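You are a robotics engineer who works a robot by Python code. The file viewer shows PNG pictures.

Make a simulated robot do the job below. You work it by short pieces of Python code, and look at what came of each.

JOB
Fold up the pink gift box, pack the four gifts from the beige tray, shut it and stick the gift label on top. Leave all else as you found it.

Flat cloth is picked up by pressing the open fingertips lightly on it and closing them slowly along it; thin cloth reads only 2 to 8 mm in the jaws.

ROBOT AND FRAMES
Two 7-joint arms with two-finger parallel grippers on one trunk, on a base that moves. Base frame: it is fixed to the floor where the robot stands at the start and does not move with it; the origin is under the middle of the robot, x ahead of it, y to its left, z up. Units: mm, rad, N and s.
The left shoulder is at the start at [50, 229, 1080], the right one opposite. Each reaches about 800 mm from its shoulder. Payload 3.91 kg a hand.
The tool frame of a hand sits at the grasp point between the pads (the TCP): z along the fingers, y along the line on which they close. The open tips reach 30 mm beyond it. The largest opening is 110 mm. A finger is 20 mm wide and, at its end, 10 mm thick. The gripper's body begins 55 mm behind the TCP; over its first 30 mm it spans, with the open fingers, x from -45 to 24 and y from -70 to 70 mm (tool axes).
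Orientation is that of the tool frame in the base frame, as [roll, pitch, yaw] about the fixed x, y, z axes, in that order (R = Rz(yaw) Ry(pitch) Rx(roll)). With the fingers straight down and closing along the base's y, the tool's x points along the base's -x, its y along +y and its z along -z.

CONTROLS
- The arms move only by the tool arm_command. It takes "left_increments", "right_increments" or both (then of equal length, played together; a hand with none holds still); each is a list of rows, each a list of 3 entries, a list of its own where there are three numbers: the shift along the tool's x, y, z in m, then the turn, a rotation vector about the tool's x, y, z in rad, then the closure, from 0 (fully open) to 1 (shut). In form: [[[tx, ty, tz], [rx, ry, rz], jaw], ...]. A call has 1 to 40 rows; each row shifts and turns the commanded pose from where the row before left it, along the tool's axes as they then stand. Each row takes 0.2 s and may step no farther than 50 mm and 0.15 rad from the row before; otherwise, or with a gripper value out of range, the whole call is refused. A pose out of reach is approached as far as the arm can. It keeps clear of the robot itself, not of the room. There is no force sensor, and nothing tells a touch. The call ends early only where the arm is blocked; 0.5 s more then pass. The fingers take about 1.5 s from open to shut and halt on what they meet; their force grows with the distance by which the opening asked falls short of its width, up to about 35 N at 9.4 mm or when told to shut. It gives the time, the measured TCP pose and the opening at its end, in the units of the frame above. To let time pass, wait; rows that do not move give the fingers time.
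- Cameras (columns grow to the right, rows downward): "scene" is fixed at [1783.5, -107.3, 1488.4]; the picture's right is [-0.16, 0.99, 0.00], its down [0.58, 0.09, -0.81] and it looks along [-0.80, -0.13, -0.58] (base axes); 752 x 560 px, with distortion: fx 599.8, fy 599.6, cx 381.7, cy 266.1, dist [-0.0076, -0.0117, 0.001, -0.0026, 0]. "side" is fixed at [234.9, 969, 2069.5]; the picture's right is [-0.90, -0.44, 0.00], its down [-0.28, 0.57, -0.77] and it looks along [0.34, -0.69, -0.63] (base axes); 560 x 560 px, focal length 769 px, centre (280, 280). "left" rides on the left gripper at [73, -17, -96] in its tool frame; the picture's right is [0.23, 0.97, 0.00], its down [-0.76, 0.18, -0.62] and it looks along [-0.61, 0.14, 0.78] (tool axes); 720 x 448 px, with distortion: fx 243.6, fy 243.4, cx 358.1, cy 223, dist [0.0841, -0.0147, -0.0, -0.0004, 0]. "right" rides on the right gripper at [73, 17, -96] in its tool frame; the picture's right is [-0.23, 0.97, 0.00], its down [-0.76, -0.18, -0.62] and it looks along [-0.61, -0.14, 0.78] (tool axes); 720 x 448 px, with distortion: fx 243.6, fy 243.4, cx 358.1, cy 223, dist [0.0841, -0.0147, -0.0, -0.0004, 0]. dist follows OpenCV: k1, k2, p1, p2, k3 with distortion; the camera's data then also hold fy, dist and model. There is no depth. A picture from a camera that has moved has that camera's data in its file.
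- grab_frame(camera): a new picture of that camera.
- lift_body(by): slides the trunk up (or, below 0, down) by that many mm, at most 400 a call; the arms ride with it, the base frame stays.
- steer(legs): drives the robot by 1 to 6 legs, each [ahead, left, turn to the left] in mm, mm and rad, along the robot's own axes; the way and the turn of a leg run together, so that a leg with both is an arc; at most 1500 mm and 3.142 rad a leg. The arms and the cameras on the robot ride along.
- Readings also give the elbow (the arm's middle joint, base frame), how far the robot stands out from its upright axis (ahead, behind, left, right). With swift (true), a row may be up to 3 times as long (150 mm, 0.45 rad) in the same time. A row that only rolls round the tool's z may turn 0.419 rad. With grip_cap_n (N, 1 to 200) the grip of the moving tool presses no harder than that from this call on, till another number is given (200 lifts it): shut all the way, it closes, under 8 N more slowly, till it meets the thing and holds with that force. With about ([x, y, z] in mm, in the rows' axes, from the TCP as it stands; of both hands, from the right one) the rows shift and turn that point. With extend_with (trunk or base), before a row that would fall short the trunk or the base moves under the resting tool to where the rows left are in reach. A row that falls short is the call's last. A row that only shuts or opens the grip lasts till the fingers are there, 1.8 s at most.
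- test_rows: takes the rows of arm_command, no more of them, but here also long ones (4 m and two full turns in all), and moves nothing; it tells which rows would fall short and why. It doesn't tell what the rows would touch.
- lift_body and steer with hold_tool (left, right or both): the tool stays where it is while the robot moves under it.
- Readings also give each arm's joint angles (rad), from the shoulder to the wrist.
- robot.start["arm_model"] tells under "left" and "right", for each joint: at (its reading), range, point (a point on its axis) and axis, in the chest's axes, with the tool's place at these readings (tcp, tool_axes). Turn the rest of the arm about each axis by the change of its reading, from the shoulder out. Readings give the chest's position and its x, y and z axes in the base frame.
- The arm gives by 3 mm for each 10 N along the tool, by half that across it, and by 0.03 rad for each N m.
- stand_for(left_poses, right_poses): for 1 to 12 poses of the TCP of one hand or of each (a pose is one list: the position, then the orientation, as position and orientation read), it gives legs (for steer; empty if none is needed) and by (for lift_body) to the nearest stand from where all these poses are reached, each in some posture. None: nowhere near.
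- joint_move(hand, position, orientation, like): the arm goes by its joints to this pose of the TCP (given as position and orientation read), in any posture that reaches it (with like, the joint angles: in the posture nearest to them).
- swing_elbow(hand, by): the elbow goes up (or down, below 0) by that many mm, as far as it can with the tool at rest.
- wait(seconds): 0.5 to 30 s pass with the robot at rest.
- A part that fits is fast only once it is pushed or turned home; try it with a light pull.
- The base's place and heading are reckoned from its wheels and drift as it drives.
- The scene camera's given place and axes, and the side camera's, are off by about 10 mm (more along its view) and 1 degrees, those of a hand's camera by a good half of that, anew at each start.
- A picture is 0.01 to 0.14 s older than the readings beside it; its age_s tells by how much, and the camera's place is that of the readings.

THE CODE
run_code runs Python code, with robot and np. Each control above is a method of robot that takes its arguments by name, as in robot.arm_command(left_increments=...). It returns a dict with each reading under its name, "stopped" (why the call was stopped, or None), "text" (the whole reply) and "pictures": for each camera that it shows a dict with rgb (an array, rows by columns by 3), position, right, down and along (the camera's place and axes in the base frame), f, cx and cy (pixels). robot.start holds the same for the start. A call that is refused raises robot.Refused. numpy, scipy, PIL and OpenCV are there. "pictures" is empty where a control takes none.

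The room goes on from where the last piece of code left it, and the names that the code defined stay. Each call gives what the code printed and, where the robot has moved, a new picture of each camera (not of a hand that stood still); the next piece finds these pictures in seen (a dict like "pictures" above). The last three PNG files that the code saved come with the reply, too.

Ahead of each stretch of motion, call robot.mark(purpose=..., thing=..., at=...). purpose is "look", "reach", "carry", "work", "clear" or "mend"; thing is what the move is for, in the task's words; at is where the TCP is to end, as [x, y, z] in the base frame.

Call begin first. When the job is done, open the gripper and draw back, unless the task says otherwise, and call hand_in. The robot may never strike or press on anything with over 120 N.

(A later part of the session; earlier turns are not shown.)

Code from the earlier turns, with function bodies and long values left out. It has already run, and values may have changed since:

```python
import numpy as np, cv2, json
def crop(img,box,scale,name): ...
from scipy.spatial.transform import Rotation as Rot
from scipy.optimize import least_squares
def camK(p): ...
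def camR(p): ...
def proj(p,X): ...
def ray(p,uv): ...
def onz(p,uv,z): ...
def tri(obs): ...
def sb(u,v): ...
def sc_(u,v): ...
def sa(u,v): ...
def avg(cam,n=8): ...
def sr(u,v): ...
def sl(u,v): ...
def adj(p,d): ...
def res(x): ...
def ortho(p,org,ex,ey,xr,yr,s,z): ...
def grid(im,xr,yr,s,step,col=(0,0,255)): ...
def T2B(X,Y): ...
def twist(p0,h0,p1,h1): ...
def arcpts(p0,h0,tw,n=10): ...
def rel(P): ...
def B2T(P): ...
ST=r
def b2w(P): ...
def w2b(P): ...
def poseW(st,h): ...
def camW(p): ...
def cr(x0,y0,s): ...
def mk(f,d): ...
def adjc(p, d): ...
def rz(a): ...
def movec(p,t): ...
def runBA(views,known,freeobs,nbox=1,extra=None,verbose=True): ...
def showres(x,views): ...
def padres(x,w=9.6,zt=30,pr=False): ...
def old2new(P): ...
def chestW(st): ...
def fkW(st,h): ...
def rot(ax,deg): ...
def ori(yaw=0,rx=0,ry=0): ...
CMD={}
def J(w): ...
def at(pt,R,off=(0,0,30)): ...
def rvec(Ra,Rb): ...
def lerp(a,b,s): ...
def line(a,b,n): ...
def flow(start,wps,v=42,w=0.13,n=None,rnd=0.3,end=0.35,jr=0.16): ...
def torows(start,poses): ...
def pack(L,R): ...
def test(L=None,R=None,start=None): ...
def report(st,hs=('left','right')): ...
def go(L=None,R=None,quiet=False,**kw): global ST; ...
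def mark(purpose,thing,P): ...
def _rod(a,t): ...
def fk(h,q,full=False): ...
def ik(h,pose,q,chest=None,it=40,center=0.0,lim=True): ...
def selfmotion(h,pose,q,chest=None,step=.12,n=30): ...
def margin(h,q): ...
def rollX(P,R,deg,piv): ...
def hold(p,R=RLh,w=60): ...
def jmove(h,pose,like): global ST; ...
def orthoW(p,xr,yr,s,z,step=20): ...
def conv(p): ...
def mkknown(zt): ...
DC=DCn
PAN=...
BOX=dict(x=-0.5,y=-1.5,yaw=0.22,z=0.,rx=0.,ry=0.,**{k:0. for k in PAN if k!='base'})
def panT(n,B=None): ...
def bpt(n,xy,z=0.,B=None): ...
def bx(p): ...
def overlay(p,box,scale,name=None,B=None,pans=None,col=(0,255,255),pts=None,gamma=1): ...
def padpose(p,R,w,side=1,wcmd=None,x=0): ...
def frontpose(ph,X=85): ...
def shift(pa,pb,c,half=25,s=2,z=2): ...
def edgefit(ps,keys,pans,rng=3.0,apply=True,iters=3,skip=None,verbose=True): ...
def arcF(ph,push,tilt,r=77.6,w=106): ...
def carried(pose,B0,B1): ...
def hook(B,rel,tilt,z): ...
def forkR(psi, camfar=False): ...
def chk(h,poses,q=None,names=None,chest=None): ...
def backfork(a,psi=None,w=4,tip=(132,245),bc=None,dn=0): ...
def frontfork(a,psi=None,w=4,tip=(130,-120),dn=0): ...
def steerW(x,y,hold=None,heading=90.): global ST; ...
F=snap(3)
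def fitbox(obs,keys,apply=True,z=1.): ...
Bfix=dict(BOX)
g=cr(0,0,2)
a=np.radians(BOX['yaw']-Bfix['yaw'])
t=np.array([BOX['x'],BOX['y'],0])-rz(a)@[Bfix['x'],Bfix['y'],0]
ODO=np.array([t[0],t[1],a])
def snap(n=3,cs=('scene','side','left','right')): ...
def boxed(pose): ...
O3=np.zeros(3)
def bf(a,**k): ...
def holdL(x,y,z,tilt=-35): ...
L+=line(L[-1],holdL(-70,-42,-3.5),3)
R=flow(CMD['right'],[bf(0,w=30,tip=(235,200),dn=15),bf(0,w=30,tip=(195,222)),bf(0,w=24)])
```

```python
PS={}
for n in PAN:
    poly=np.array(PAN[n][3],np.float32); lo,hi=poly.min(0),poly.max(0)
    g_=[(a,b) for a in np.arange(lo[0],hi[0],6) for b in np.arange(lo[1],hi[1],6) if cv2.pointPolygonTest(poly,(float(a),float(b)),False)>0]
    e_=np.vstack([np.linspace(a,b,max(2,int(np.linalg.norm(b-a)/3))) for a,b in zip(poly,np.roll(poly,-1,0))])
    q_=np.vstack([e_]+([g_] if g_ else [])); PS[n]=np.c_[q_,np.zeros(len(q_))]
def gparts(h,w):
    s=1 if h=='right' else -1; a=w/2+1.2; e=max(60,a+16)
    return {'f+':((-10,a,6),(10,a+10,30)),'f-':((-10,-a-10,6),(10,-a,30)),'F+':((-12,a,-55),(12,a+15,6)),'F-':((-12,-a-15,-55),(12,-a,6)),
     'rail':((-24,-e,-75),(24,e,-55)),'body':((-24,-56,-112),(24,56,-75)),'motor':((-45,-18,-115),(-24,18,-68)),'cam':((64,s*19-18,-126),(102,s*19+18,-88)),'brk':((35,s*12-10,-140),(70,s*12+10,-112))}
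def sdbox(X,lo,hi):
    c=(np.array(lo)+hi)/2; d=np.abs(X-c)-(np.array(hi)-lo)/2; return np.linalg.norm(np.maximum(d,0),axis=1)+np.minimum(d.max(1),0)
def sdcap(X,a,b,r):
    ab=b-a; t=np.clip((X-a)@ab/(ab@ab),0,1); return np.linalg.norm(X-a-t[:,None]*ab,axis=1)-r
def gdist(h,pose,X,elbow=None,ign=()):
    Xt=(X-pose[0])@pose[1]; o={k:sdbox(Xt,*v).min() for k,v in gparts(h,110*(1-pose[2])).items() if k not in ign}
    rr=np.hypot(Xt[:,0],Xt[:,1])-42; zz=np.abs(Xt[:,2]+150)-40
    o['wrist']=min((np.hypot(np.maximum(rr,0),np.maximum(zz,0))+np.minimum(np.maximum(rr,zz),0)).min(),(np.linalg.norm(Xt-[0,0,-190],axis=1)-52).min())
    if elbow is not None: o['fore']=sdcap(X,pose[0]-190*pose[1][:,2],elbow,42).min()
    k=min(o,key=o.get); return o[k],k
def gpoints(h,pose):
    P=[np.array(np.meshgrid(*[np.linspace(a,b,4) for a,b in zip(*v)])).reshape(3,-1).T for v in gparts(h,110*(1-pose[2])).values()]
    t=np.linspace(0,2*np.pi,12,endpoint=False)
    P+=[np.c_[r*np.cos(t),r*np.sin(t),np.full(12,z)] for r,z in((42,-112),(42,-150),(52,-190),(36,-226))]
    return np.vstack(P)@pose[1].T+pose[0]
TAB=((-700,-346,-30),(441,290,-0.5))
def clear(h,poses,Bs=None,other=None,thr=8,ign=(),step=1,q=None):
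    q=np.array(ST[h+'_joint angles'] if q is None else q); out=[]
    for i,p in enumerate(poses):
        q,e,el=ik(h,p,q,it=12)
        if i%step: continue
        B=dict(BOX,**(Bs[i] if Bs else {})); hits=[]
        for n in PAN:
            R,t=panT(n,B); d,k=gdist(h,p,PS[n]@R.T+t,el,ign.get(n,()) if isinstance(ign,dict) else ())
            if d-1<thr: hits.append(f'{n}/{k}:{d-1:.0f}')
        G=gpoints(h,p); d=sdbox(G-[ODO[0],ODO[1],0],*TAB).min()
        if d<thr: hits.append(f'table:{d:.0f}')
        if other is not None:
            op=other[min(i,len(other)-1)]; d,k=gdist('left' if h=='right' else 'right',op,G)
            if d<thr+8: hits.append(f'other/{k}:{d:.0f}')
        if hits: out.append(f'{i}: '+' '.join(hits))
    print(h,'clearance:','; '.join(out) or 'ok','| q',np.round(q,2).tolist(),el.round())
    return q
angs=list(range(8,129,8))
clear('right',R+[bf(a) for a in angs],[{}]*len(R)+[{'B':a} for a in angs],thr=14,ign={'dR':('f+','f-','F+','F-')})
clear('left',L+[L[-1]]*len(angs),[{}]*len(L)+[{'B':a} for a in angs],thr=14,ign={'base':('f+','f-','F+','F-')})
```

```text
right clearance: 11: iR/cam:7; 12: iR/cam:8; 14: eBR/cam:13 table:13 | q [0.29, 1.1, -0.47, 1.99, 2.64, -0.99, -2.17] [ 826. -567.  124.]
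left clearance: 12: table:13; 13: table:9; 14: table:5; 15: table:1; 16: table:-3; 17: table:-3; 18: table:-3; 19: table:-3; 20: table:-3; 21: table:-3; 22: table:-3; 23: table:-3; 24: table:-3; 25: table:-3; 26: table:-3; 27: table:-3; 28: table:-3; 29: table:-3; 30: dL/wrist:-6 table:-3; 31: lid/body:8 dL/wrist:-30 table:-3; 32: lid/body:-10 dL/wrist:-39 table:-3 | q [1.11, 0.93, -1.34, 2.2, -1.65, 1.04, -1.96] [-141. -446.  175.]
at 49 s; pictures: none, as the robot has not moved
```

```python
def holdL(x,y,z,tilt=-25,rx=20):
    Rl=ori(0,rx,tilt); return boxed([at((x,y,z),Rl,(9 if rx>0 else 0,9,30)),Rl,1.])
R=flow(CMD['right'],[bf(0,w=30,tip=(240,218),dn=22),bf(0,w=30,tip=(197,228)),bf(0,w=24)])
L=flow(CMD['left'],[holdL(-70,-42,32),holdL(-70,-42,8)],n=len(R)-3)
L+=line(L[-1],holdL(-70,-42,-3.5),3)
clear('right',R,thr=12,ign={'dR':('f+','f-','F+','F-')})
clear('left',[L[-1]]*len(angs),[{'B':a} for a in angs],thr=10,ign={'base':('f+','f-','F+','F-')})
t=test(L,R+[bf(a) for a in range(8,129,8)])
if 'every row' in t['text']:
    mark('reach','back wall of the pink gift box',R[-1][0])
    go(L,R)
    F=snap(2); overlay(F['scene'],(400,100,752,360),4,'b.png')
```

```text
right clearance: 12: iR/cam:11 | q [0.93, 0.51, -1.09, 0.73, 2.84, -1.09, -0.36] [ 689. -397.  102.]
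left clearance: 0: table:-4; 1: table:-4; 2: table:-4; 3: table:-4; 4: table:-4; 5: table:-4; 6: table:-4; 7: table:-4; 8: table:-4; 9: table:-4; 10: table:-4; 11: table:-4; 12: table:-4; 13: table:-4; 14: table:-4; 15: lid/motor:2 tuck/wrist:0 dL/wrist:0 table:-4 | q [1.25, 0.86, -1.54, 2.41, -2.24, 1.17, -1.44] [-126. -422.  192.]
TEST 31 rows: every row is in reach
NOTE [] {"left joints allow a turn about the tool's z of": [2.443, -5.411], "right joints allow a turn about the tool's z of": [3.316, -2.793]}
left tcp [ 248.3 -329.2   32.8] err [-0.1  0.7  3.5] fk-err [-0.5  1.2  4. ] rot [ 0.5 -0.4 -0.1] w 0.0 q [1.22, 0.86, -1.5, 2.42, -2.23, 1.18, -1.46] elb [-129. -426.  186.]
right tcp [481.8 -49.2   0.1] err [-0.9  1.4 -0.6] fk-err [-0.9  1.   0.1] rot [0.1 0.  0.2] w 23.8 q [0.83, 0.43, -0.71, 0.71, 2.45, -1.16, -0.24] elb [ 667. -402.   79.]
t 52.8 chest [ 324.1 -677.4  260.5] stopped None
at 53 s; pictures: scene, right, left, side, b.png
```

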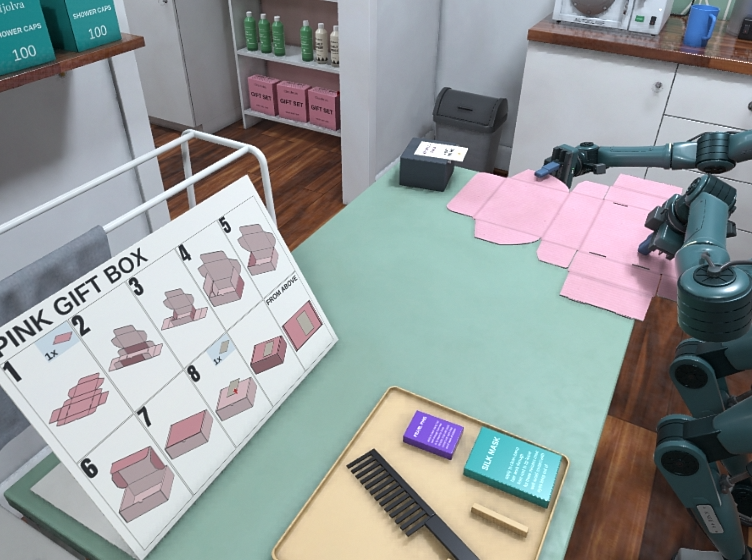

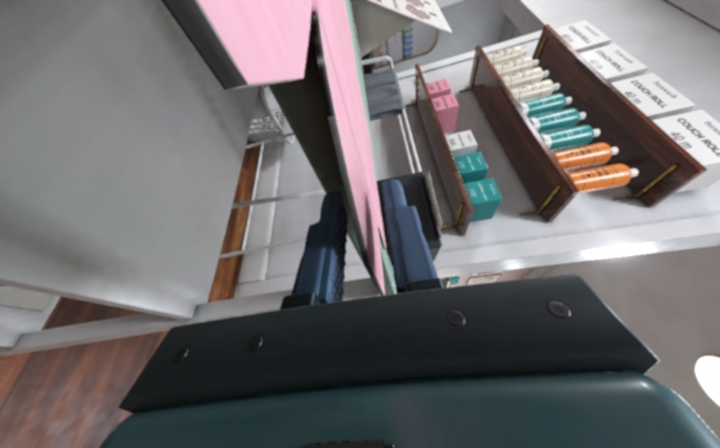

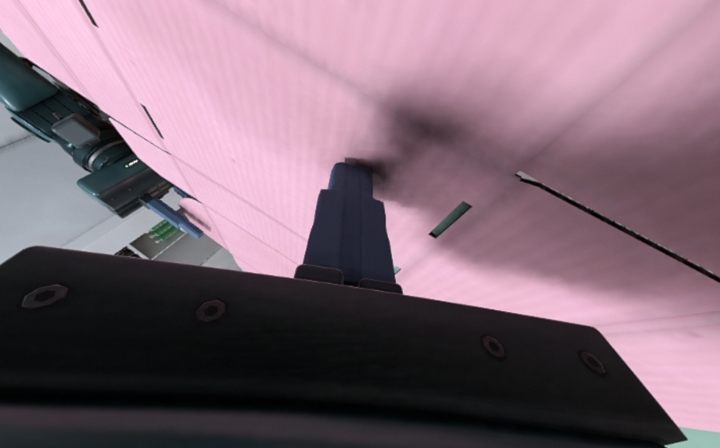

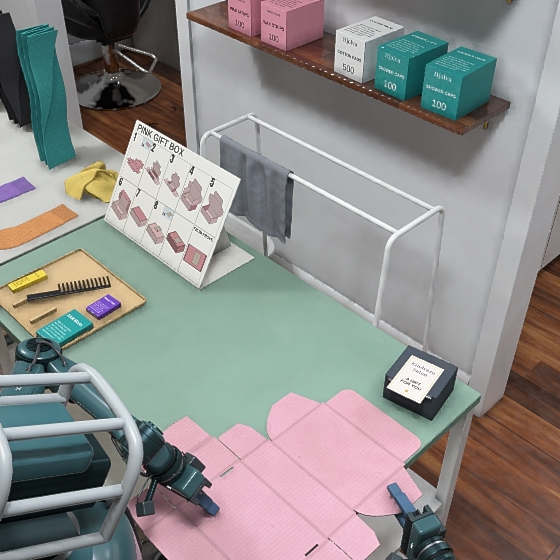

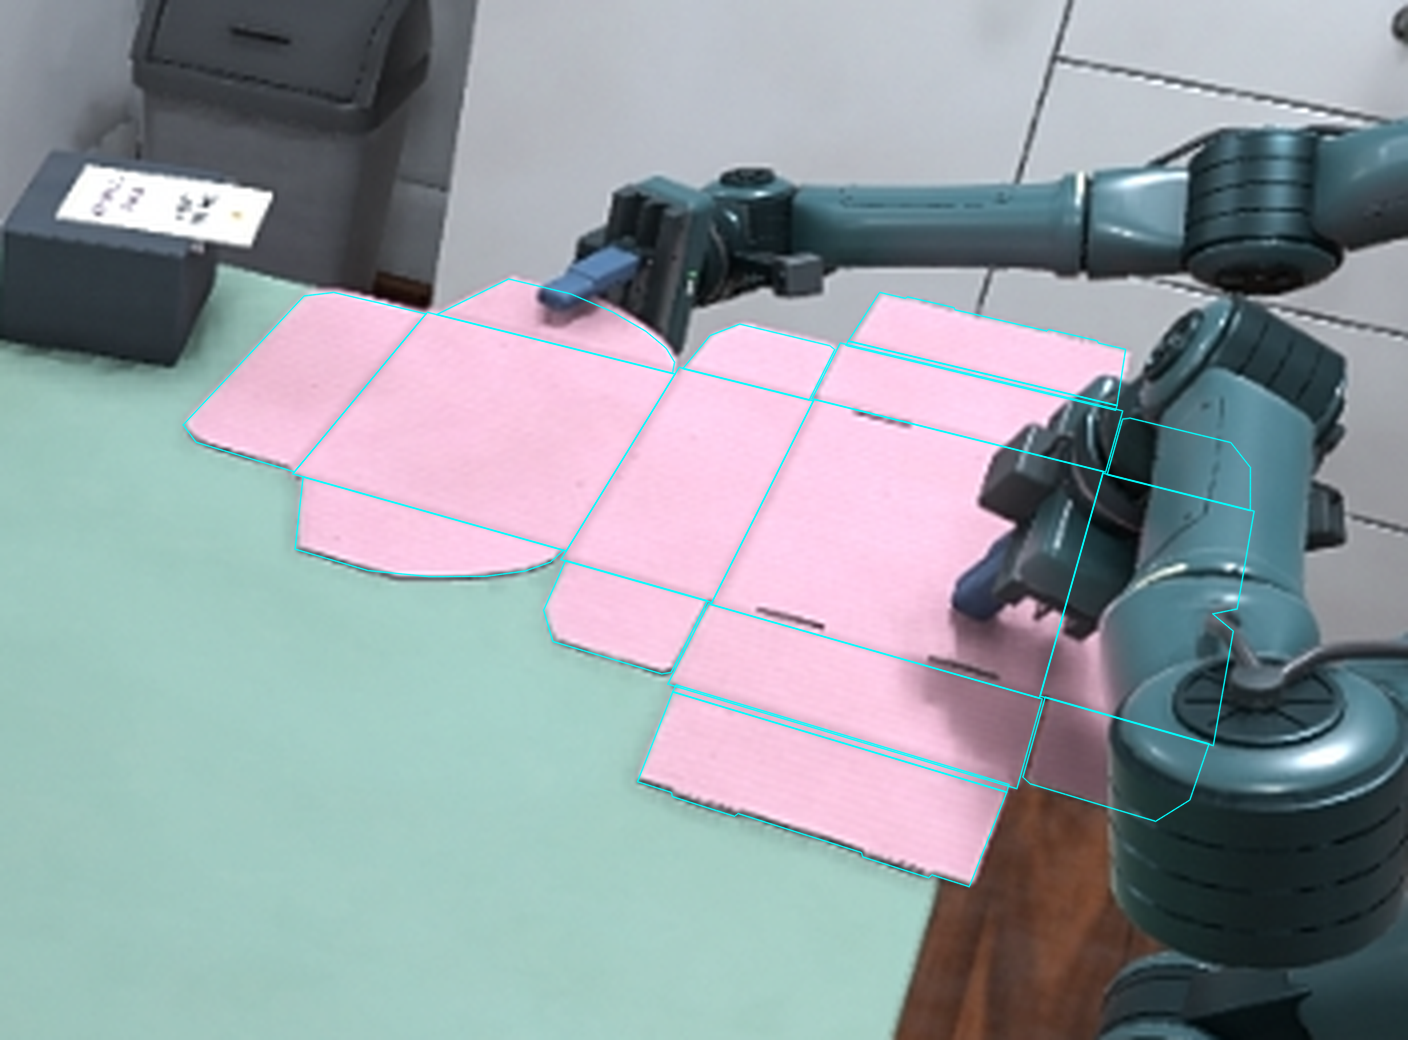

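```python
R=[bf(0,w=14),bf(1,w=5)]+[bf(a) for a in (5,11,18,26,34,42,50,58,66,74,82,90,97,103,107,108)]
L=[holdL(-70,-42,-5)]
mark('work','back wall of the pink gift box',R[-1][0])
go(L,R)
BOX['B']=108
F=snap(2); overlay(F['scene'],(450,20,752,330),3.6,'b.png'); overlay(F['right'],(0,0,720,330),2,'a.png')
```

```text
NOTE [] {"left joints allow a turn about the tool's z of": [2.443, -5.411], "right joints allow a turn about the tool's z of": [4.887, -1.745]}
left tcp [ 248.6 -331.    35.1] err [ 0.2 -1.1  7.3] fk-err [ 0.4 -1.6  5.5] rot [ 0.2 -0.5 -0.3] w 0.0 q [1.22, 0.86, -1.5, 2.42, -2.23, 1.18, -1.46] elb [-128. -425.  185.]
right tcp [ 485.4 -257.7  158.2] err [ 0.3 -0.5  1. ] fk-err [-0.1 -1.   0.1] rot [ 0.4 -0.1 -0.2] w 3.9 q [0.36, 0.74, -0.22, 1.81, 2.32, -1.24, -1.5] elb [ 755. -524.   50.]
t 56.9 chest [ 324.  -679.   260.1] stopped None
at 57 s; pictures: scene, right, side, b.png, a.png
```

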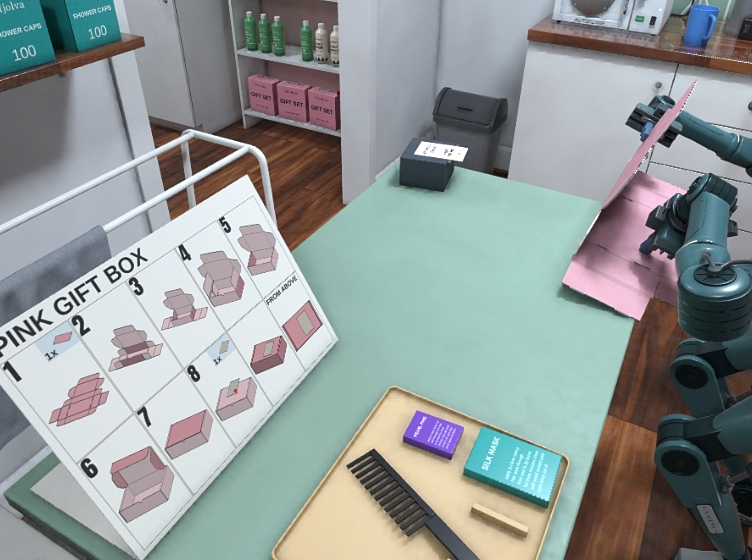

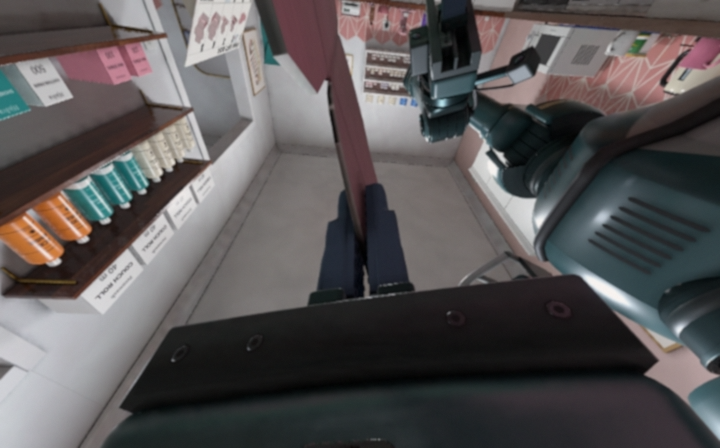

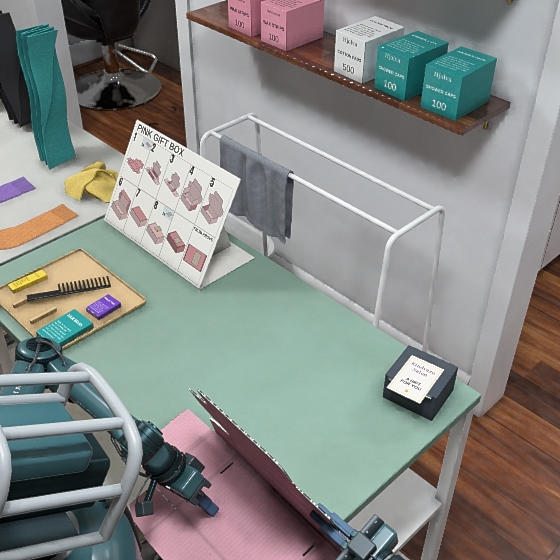

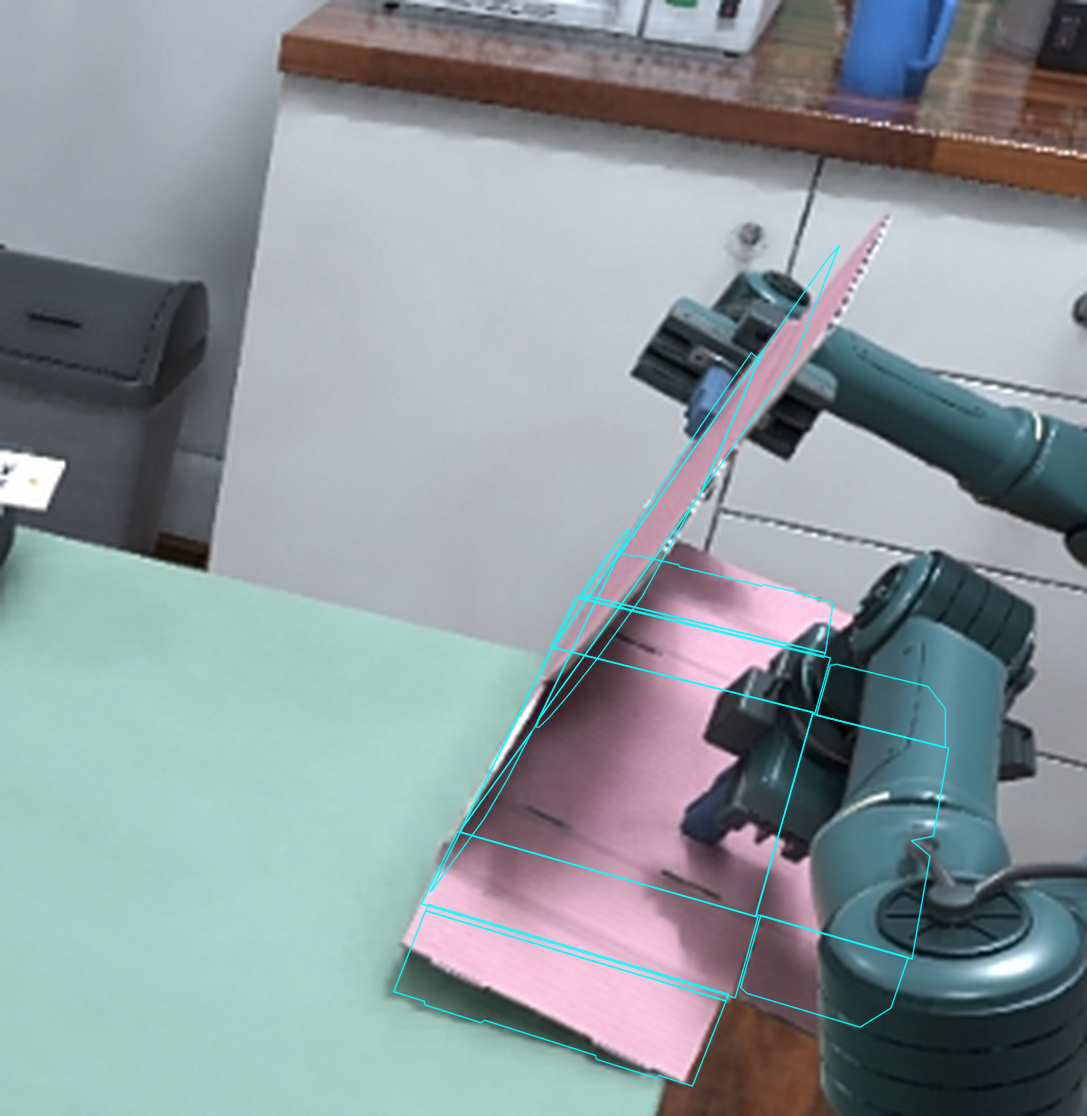

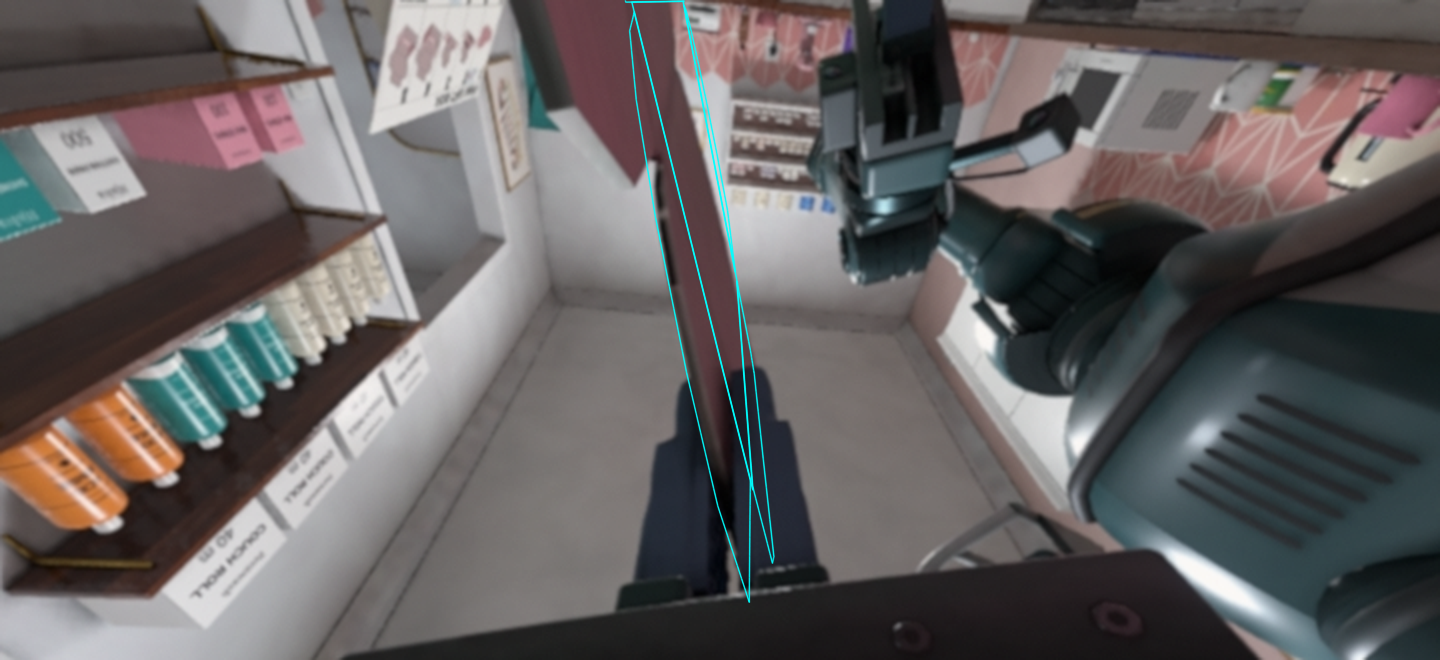

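```python
overlay(F['scene'],(550,70,720,330),5,'b.png',pans=[]); overlay(F['side'],(140,380,400,560),5.5,'a.png',pans=[]);overlay(F['left'],(0,0,720,330),2,'c.png',pans=[])
```

```text
at 57 s; pictures: b.png, a.png, c.png
```

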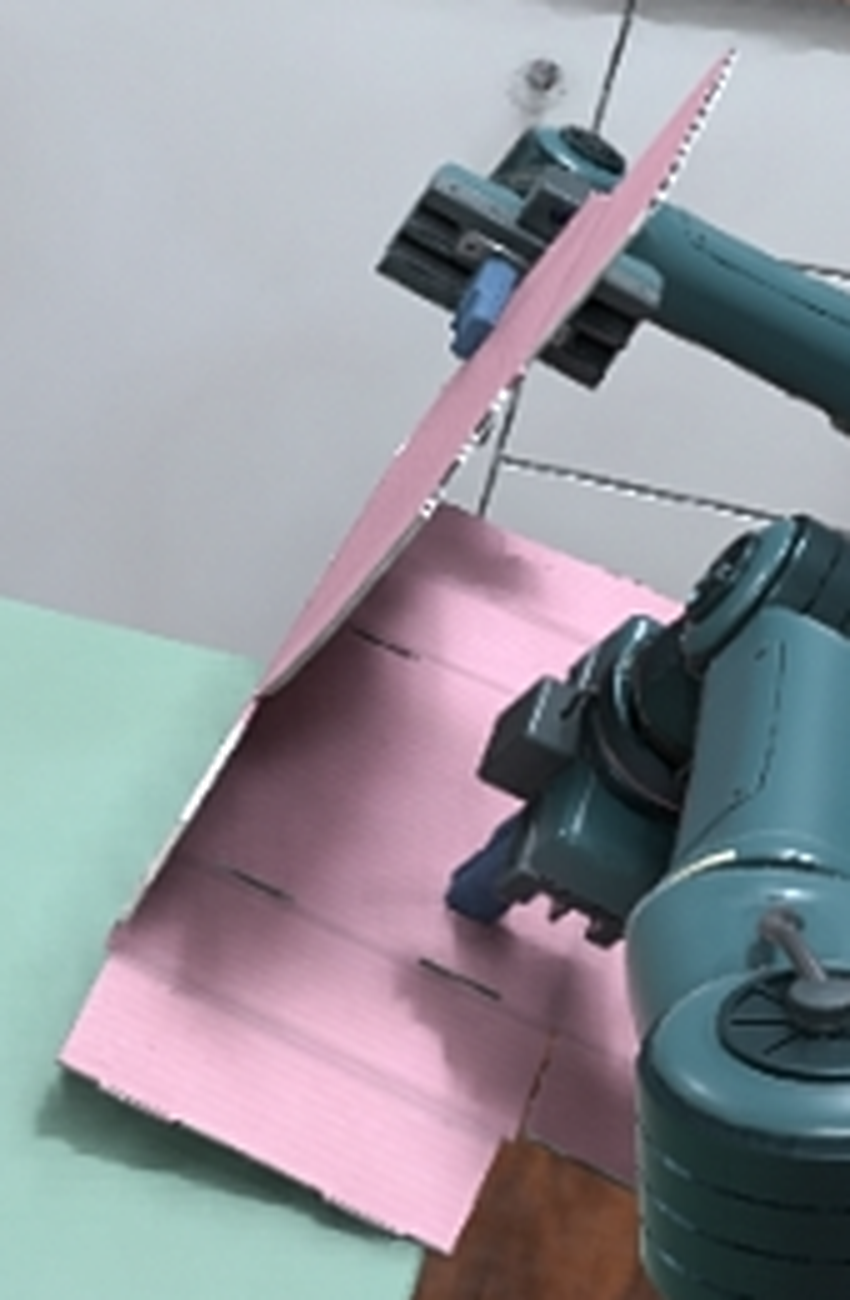

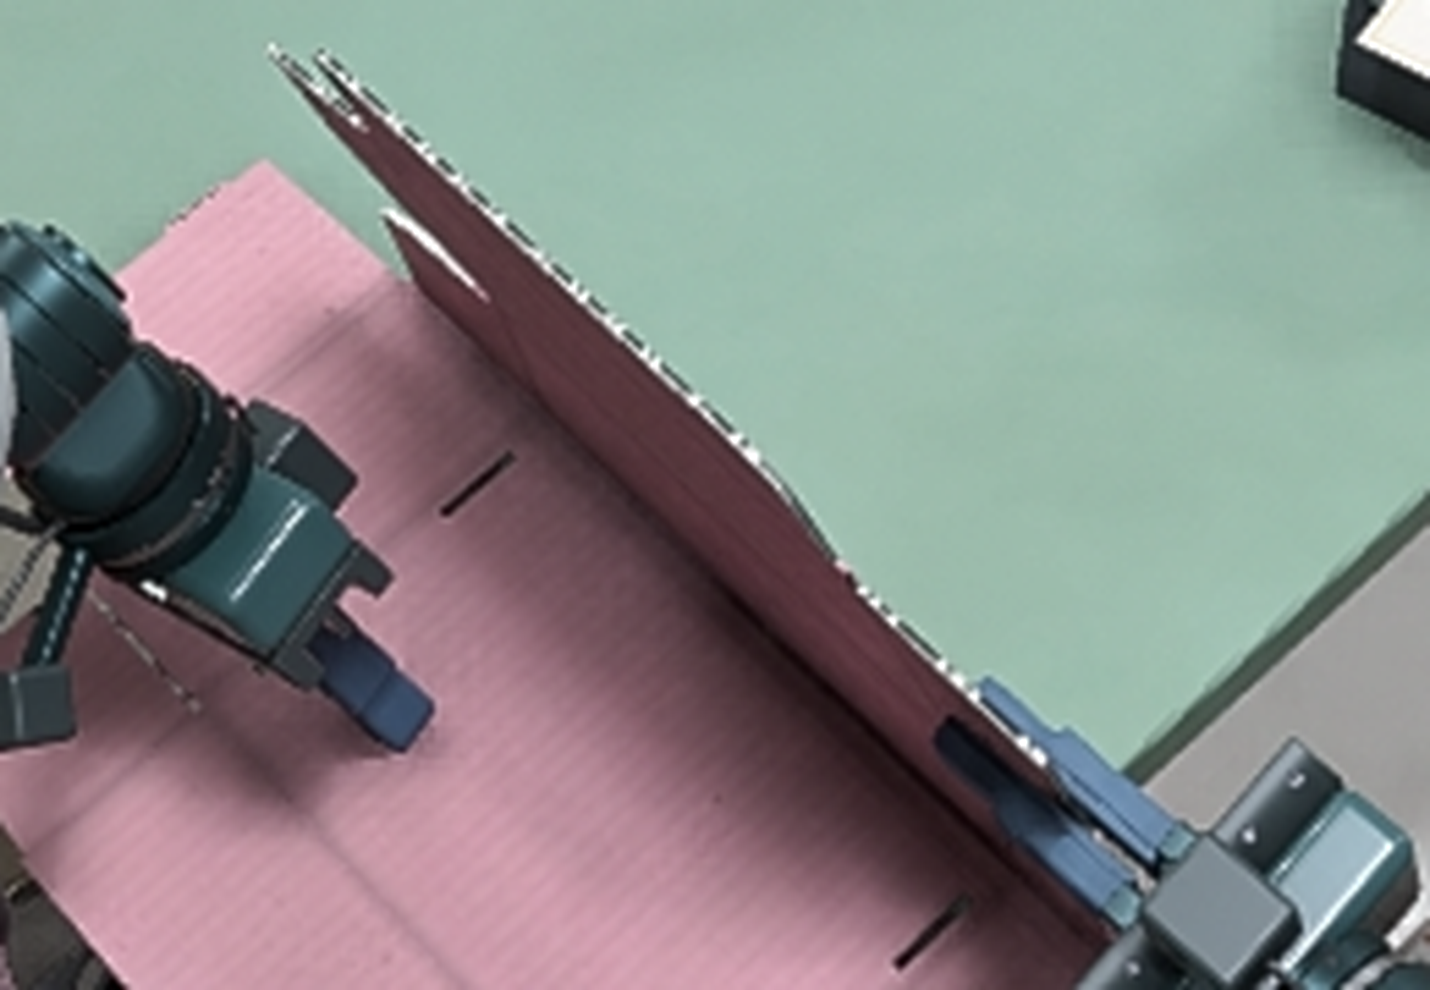

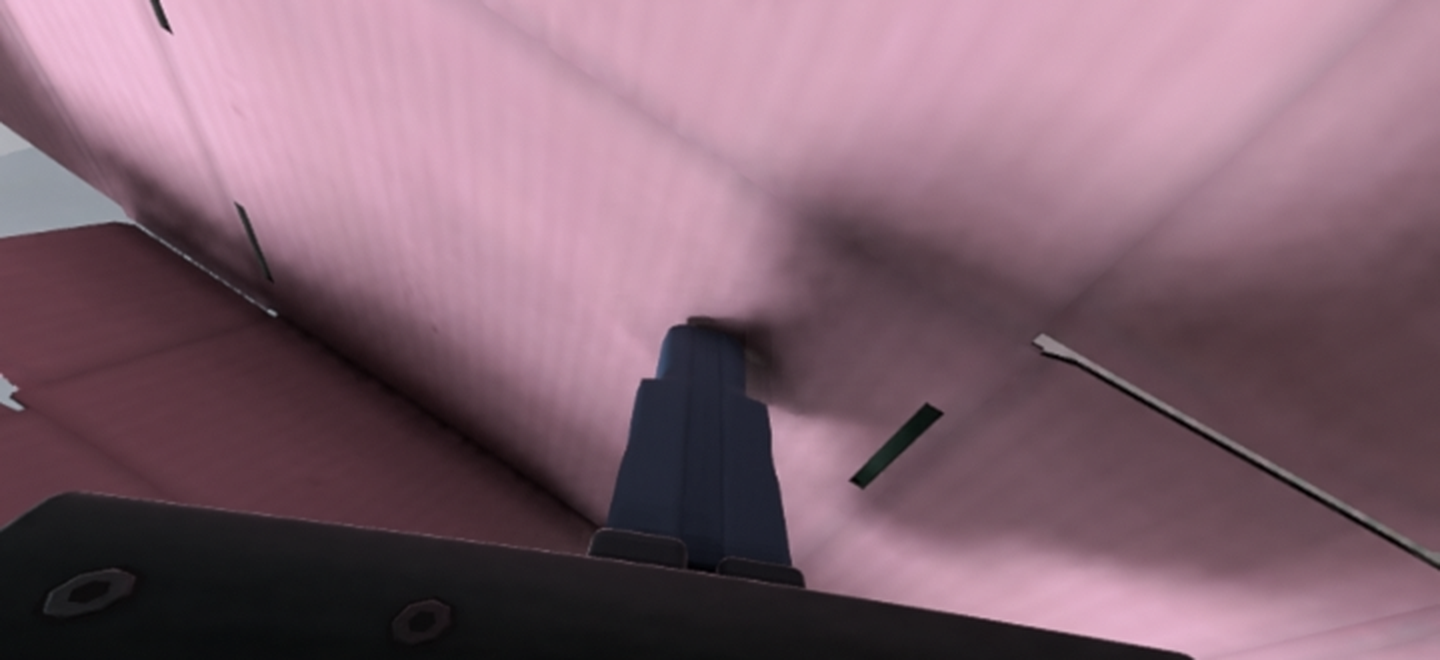

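```python
gs=cr(550,70,5); gd=cr(140,380,5.5); gl=cr(0,0,2)
Bflat=dict(BOX)
ob=[(F['scene'],'base',(-116.6,41.8),gs(255,882)),(F['scene'],'base',(-116.6,-41.8),gs(460,979)),(F['scene'],'base',(116.6,41.8),gs(384,643)),(F['scene'],'iL',(-283.9,72.6),gs(57,1058)),(F['scene'],'iL',(-283.9,-72.6),gs(451,1252)),
(F['side'],'base',(-116.6,41.8),gd(477,485)),(F['side'],'base',(116.6,41.8),gd(933,934)),(F['side'],'iL',(-283.9,72.6),gd(266,158)),
(F['left'],'base',(-116.6,-41.8),gl(893,449)),(F['left'],'base',(116.6,41.8),gl(255,243))]
fitbox(ob,['x','y','yaw','z','rx','ry'])
fitbox([(F['side'],'eBL',(-194.5,138.9),gd(386,217)),(F['side'],'dL',(-180.5,279.9),gd(272,47)),(F['scene'],'tuck',(95,382),gs(733,47)),(F['scene'],'dL',(-180.5,240),gs(260,697)),(F['side'],'tuck',(-95,382),gd(320,52))],['B','lid'],z=0)
overlay(F['scene'],(550,70,720,330),4,'b.png'); overlay(F['side'],(140,380,400,560),4.5,'a.png')
```

```text
{'x': 325.0, 'y': -291.4, 'yaw': -1.7, 'z': 9.1, 'rx': 10.1, 'ry': 0.7} res [-0.2, 0.2, -0.3, -0.3, -0.8, 0.5, 0.3, 0.5, -0.3, 0.0, 0.1, -0.5, 0.1, -0.8, -1.0, -0.3, -0.1, 0.0, -0.2, -0.7]
{'B': 93.6, 'lid': 8.3} res [-0.4, -2.4, 0.1, -0.3, 0.2, -0.0, 18.2, -19.7, 0.6, 0.5]
at 57 s; pictures: b.png, a.png
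```

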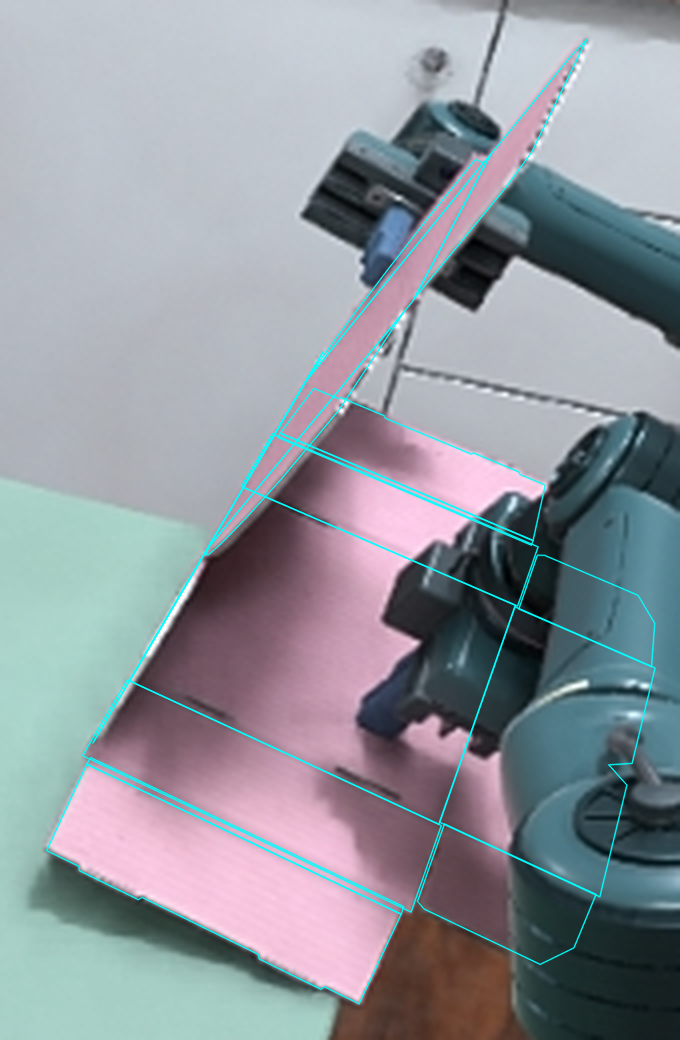

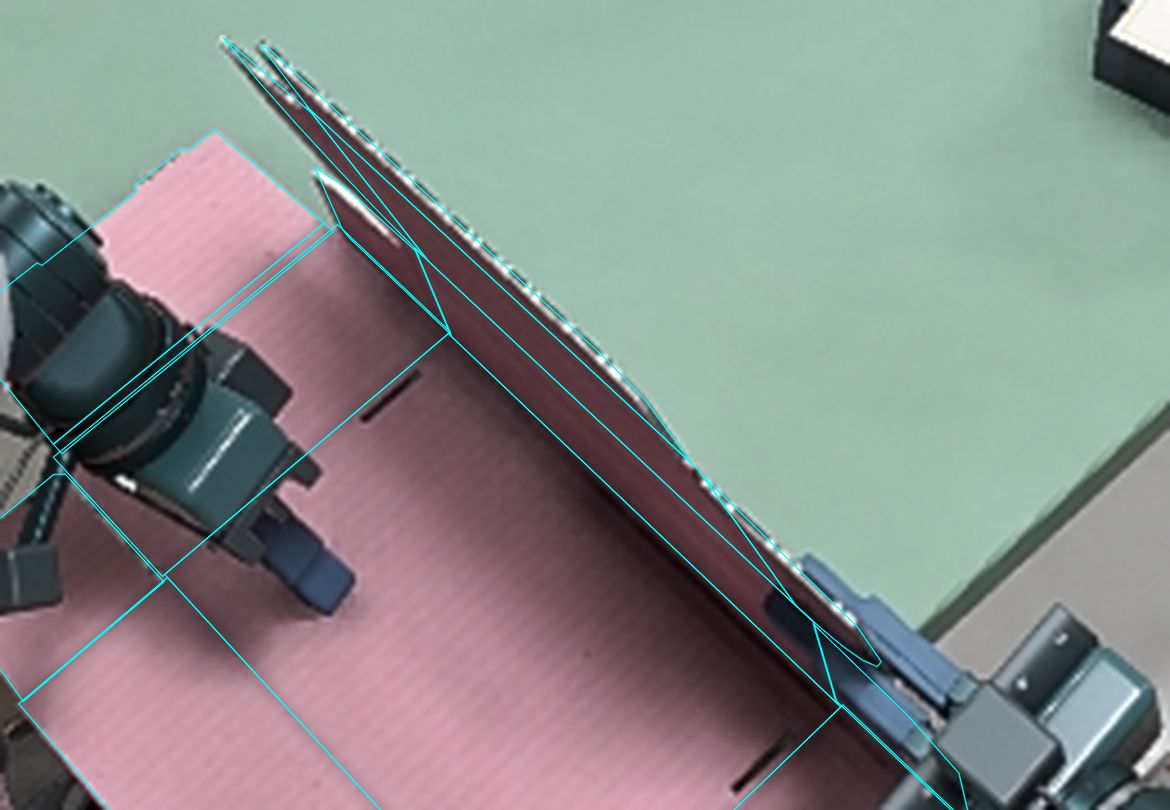

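```python
BOX.update(z=-.3,rx=0,ry=0,y=-289,x=324.5,yaw=-1)
R=[bf(a,w=w) for a,w in zip((105,101,97,93,89,86,84,83),(18,32,46,60,74,88,100,108))]
mark('work','back wall of the pink gift box',R[-1][0])
go(None,R)
F=snap(2); BOX.update(B=75,lid=0)
overlay(F['scene'],(520,70,720,330),5,'b.png'); overlay(F['side'],(140,360,420,560),5,'a.png')
```

```text
NOTE [] {"right joints allow a turn about the tool's z of": [4.363, -2.094]}
right tcp [ 488.7 -194.1  162.5] err [ 0.7 -1.1 -0. ] fk-err [ 0.2 -0.9 -0.5] rot [0.2 0.  0.1] w 108.4 q [0.57, 0.69, -0.36, 1.56, 2.39, -1.24, -1.16] elb [ 745. -479.   66.]
t 59.0 chest [ 324.2 -678.9  260. ] stopped None
at 59 s; pictures: scene, right, side, b.png, a.png
```

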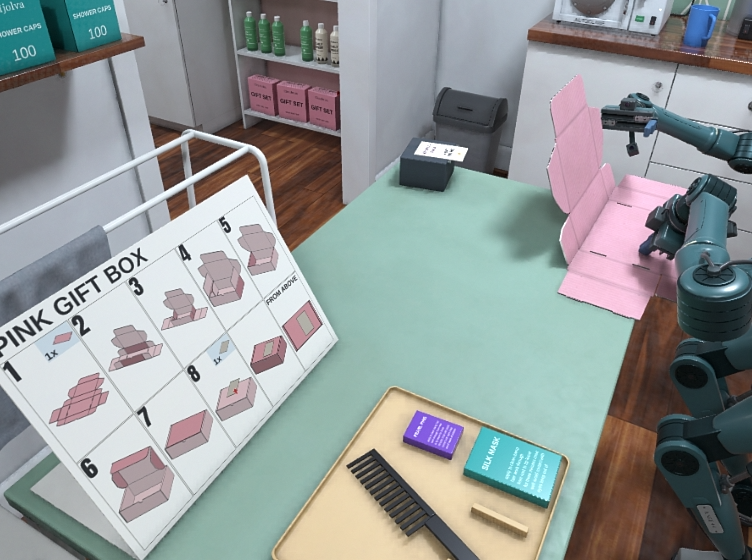

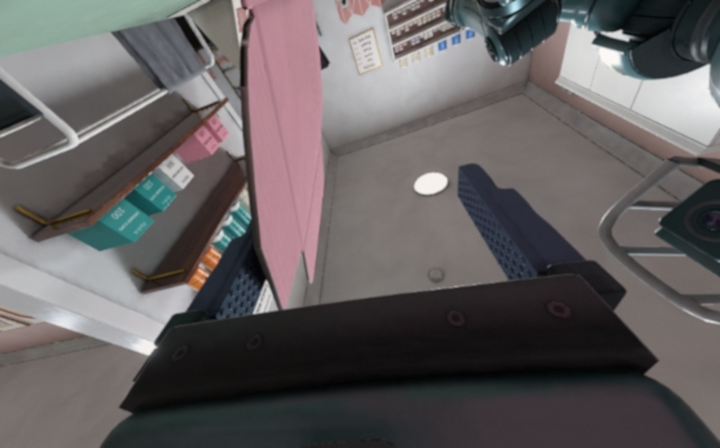

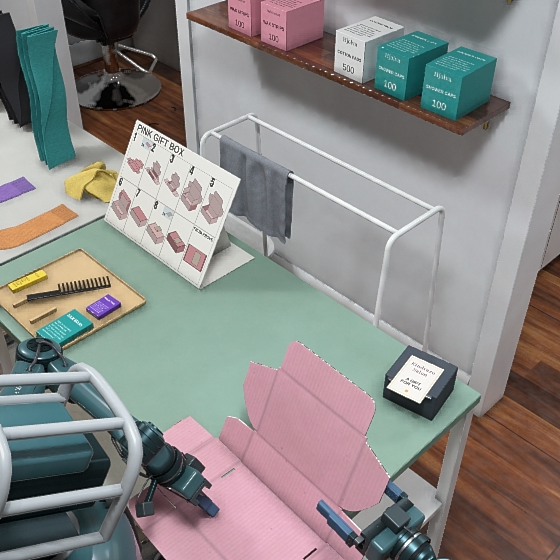

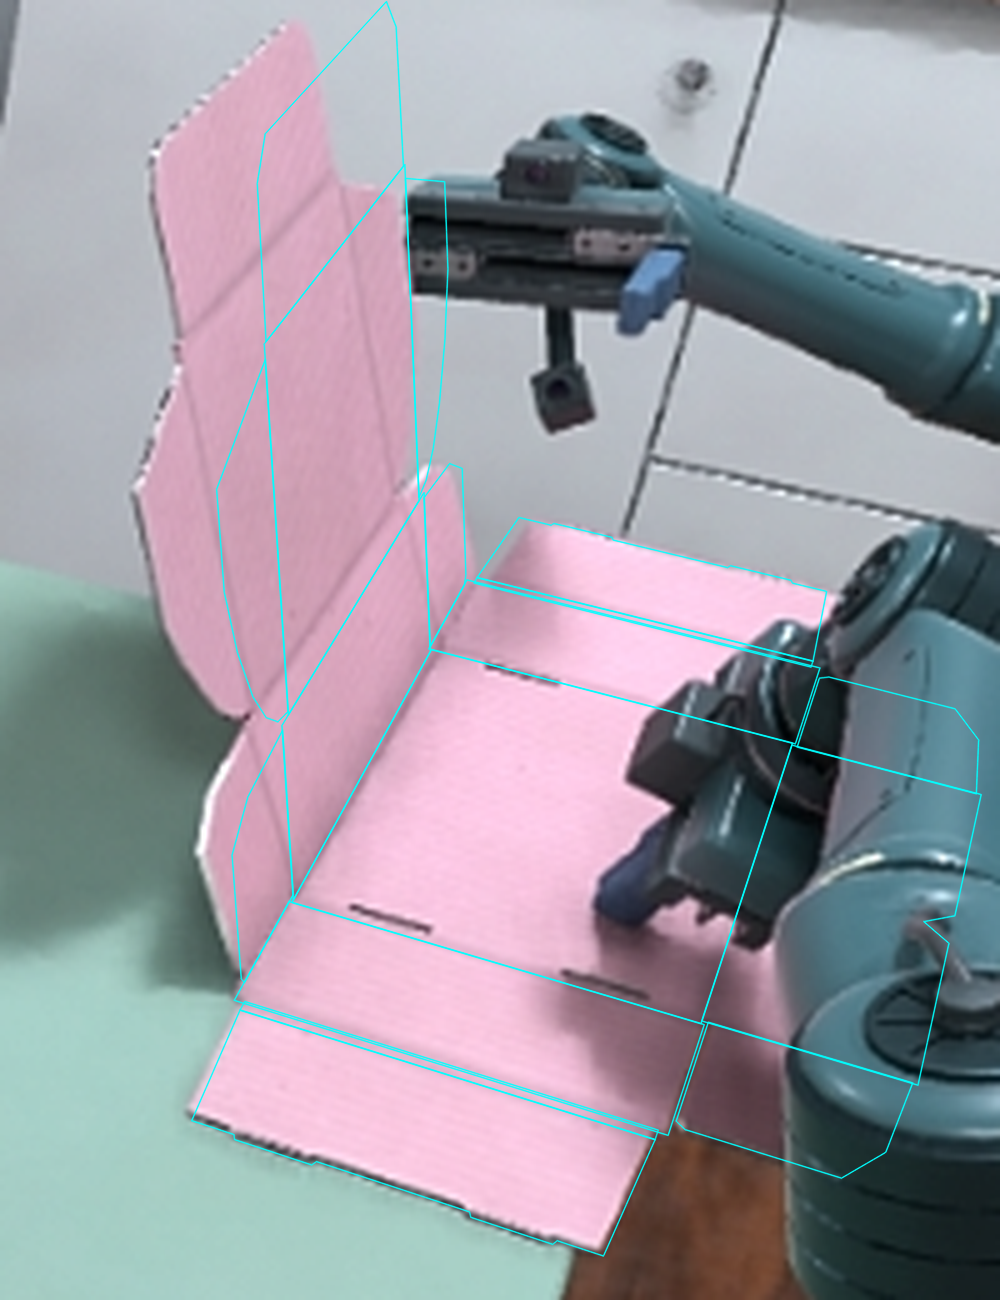

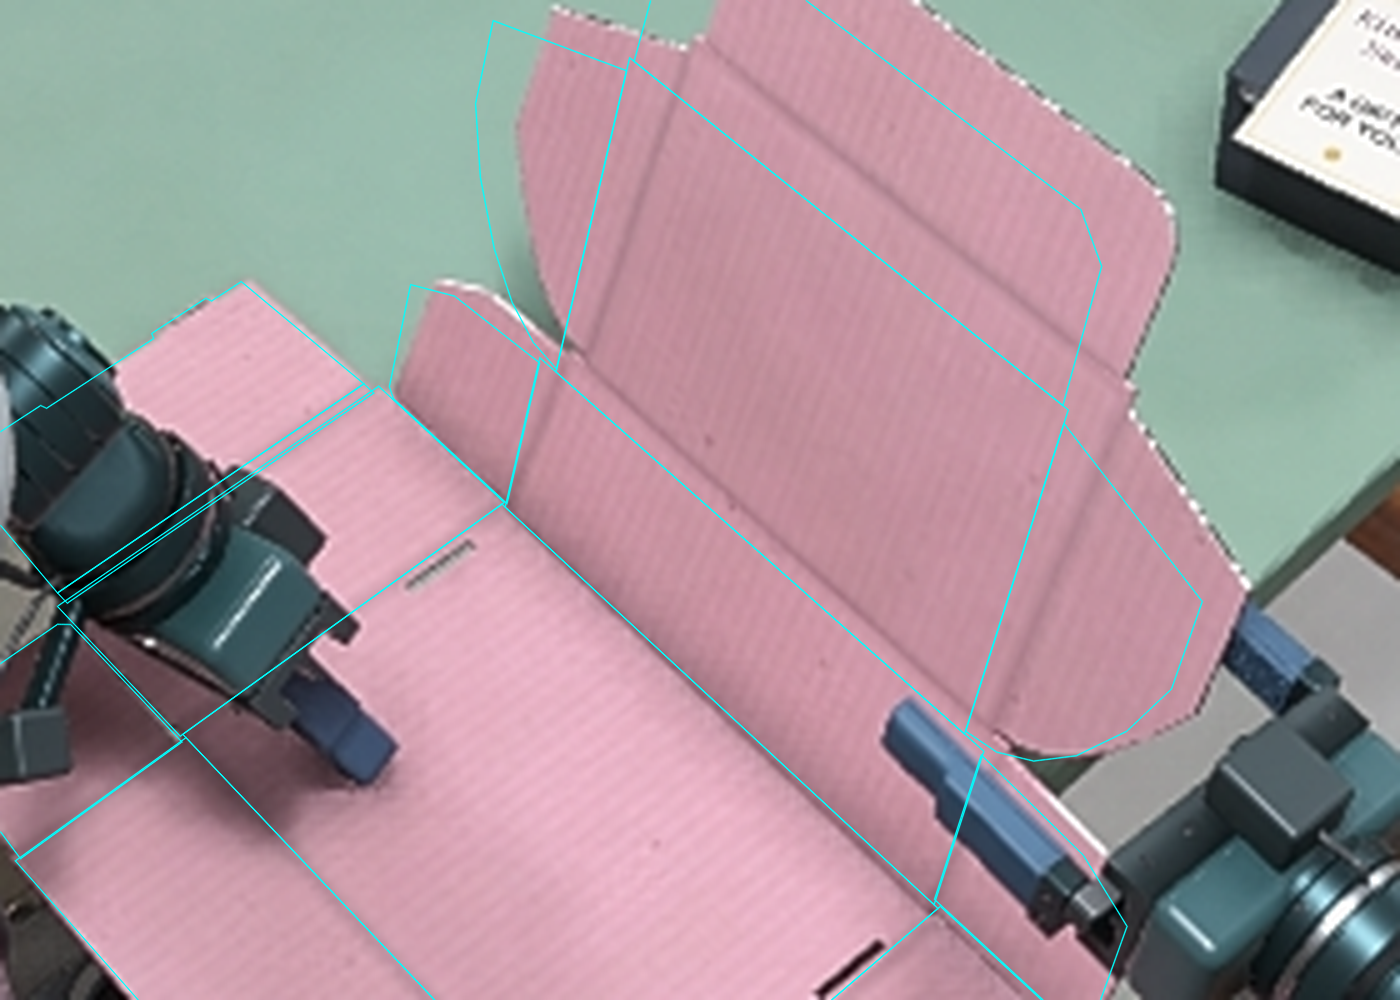

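```python
gs=cr(520,70,5); gd=cr(140,360,5)
ob=[(F['scene'],'base',(-116.6,41.8),gs(391,917)),(F['scene'],'base',(-116.6,-41.8),gs(605,984)),(F['scene'],'base',(116.6,41.8),gs(522,674)),(F['scene'],'iL',(-283.9,72.6),gs(187,1110)),(F['scene'],'iL',(-283.9,-72.6),gs(603,1249)),
(F['side'],'base',(-116.6,41.8),gd(441,566)),(F['side'],'iL',(-283.9,72.6),gd(248,280))]
fitbox(ob,['x','y','yaw','z','rx'])
fitbox([(F['side'],'eBL',(-194.5,138.9),gd(432,283)),(F['side'],'dL',(-180.5,279.9),gd(556,8)),(F['side'],'dR',(180.5,279.9),gd(1249,590)),(F['side'],'lid',(110.5,309),gd(1133,385)),(F['scene'],'dL',(-180.5,279.9),gs(138,490)),(F['scene'],'eBL',(-194.5,138.9),gs(203,852)),(F['scene'],'B',(-115,157),gs(252,715)),(F['scene'],'lid',(110.5,309),gs(340,183))],['B','lid','dR'],z=0)
```

```text
{'x': 326.1, 'y': -291.3, 'yaw': -1.8, 'z': 0.2, 'rx': 0.0} res [0.0, 0.1, 0.3, -0.3, -0.1, -0.3, 0.5, 0.3, -0.8, 0.1, -0.1, -0.0, -0.0, 0.0]
{'B': 64.6, 'lid': 3.1, 'dR': 2.7} res [0.8, -0.6, 0.0, -0.2, -0.1, -0.2, -0.5, 1.5, -0.1, -0.1, 0.3, -0.4, 0.2, 0.4, -0.8, -2.2]
at 59 s; pictures: none, as the robot has not moved
```

```python
P,R=poseW(ST,'right'); Rp,tp=panT('dR')
for t in[(10,-55.5,30),(-10,-55.5,30),(10,-55.5,-20),(-10,-55.5,-20)]: print((Rp.T@(P+R@t-tp)))
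overlay(F['right'],(150,0,450,330),4,'a.png',pans=['dR','lid'],gamma=.7)
```

```text
[127.1 245.2 -11.8]
[129.3 264.4  -6.6]
[176.7 240.7 -16.3]
[178.9 259.9 -11.1]
at 59 s; pictures: a.png
```

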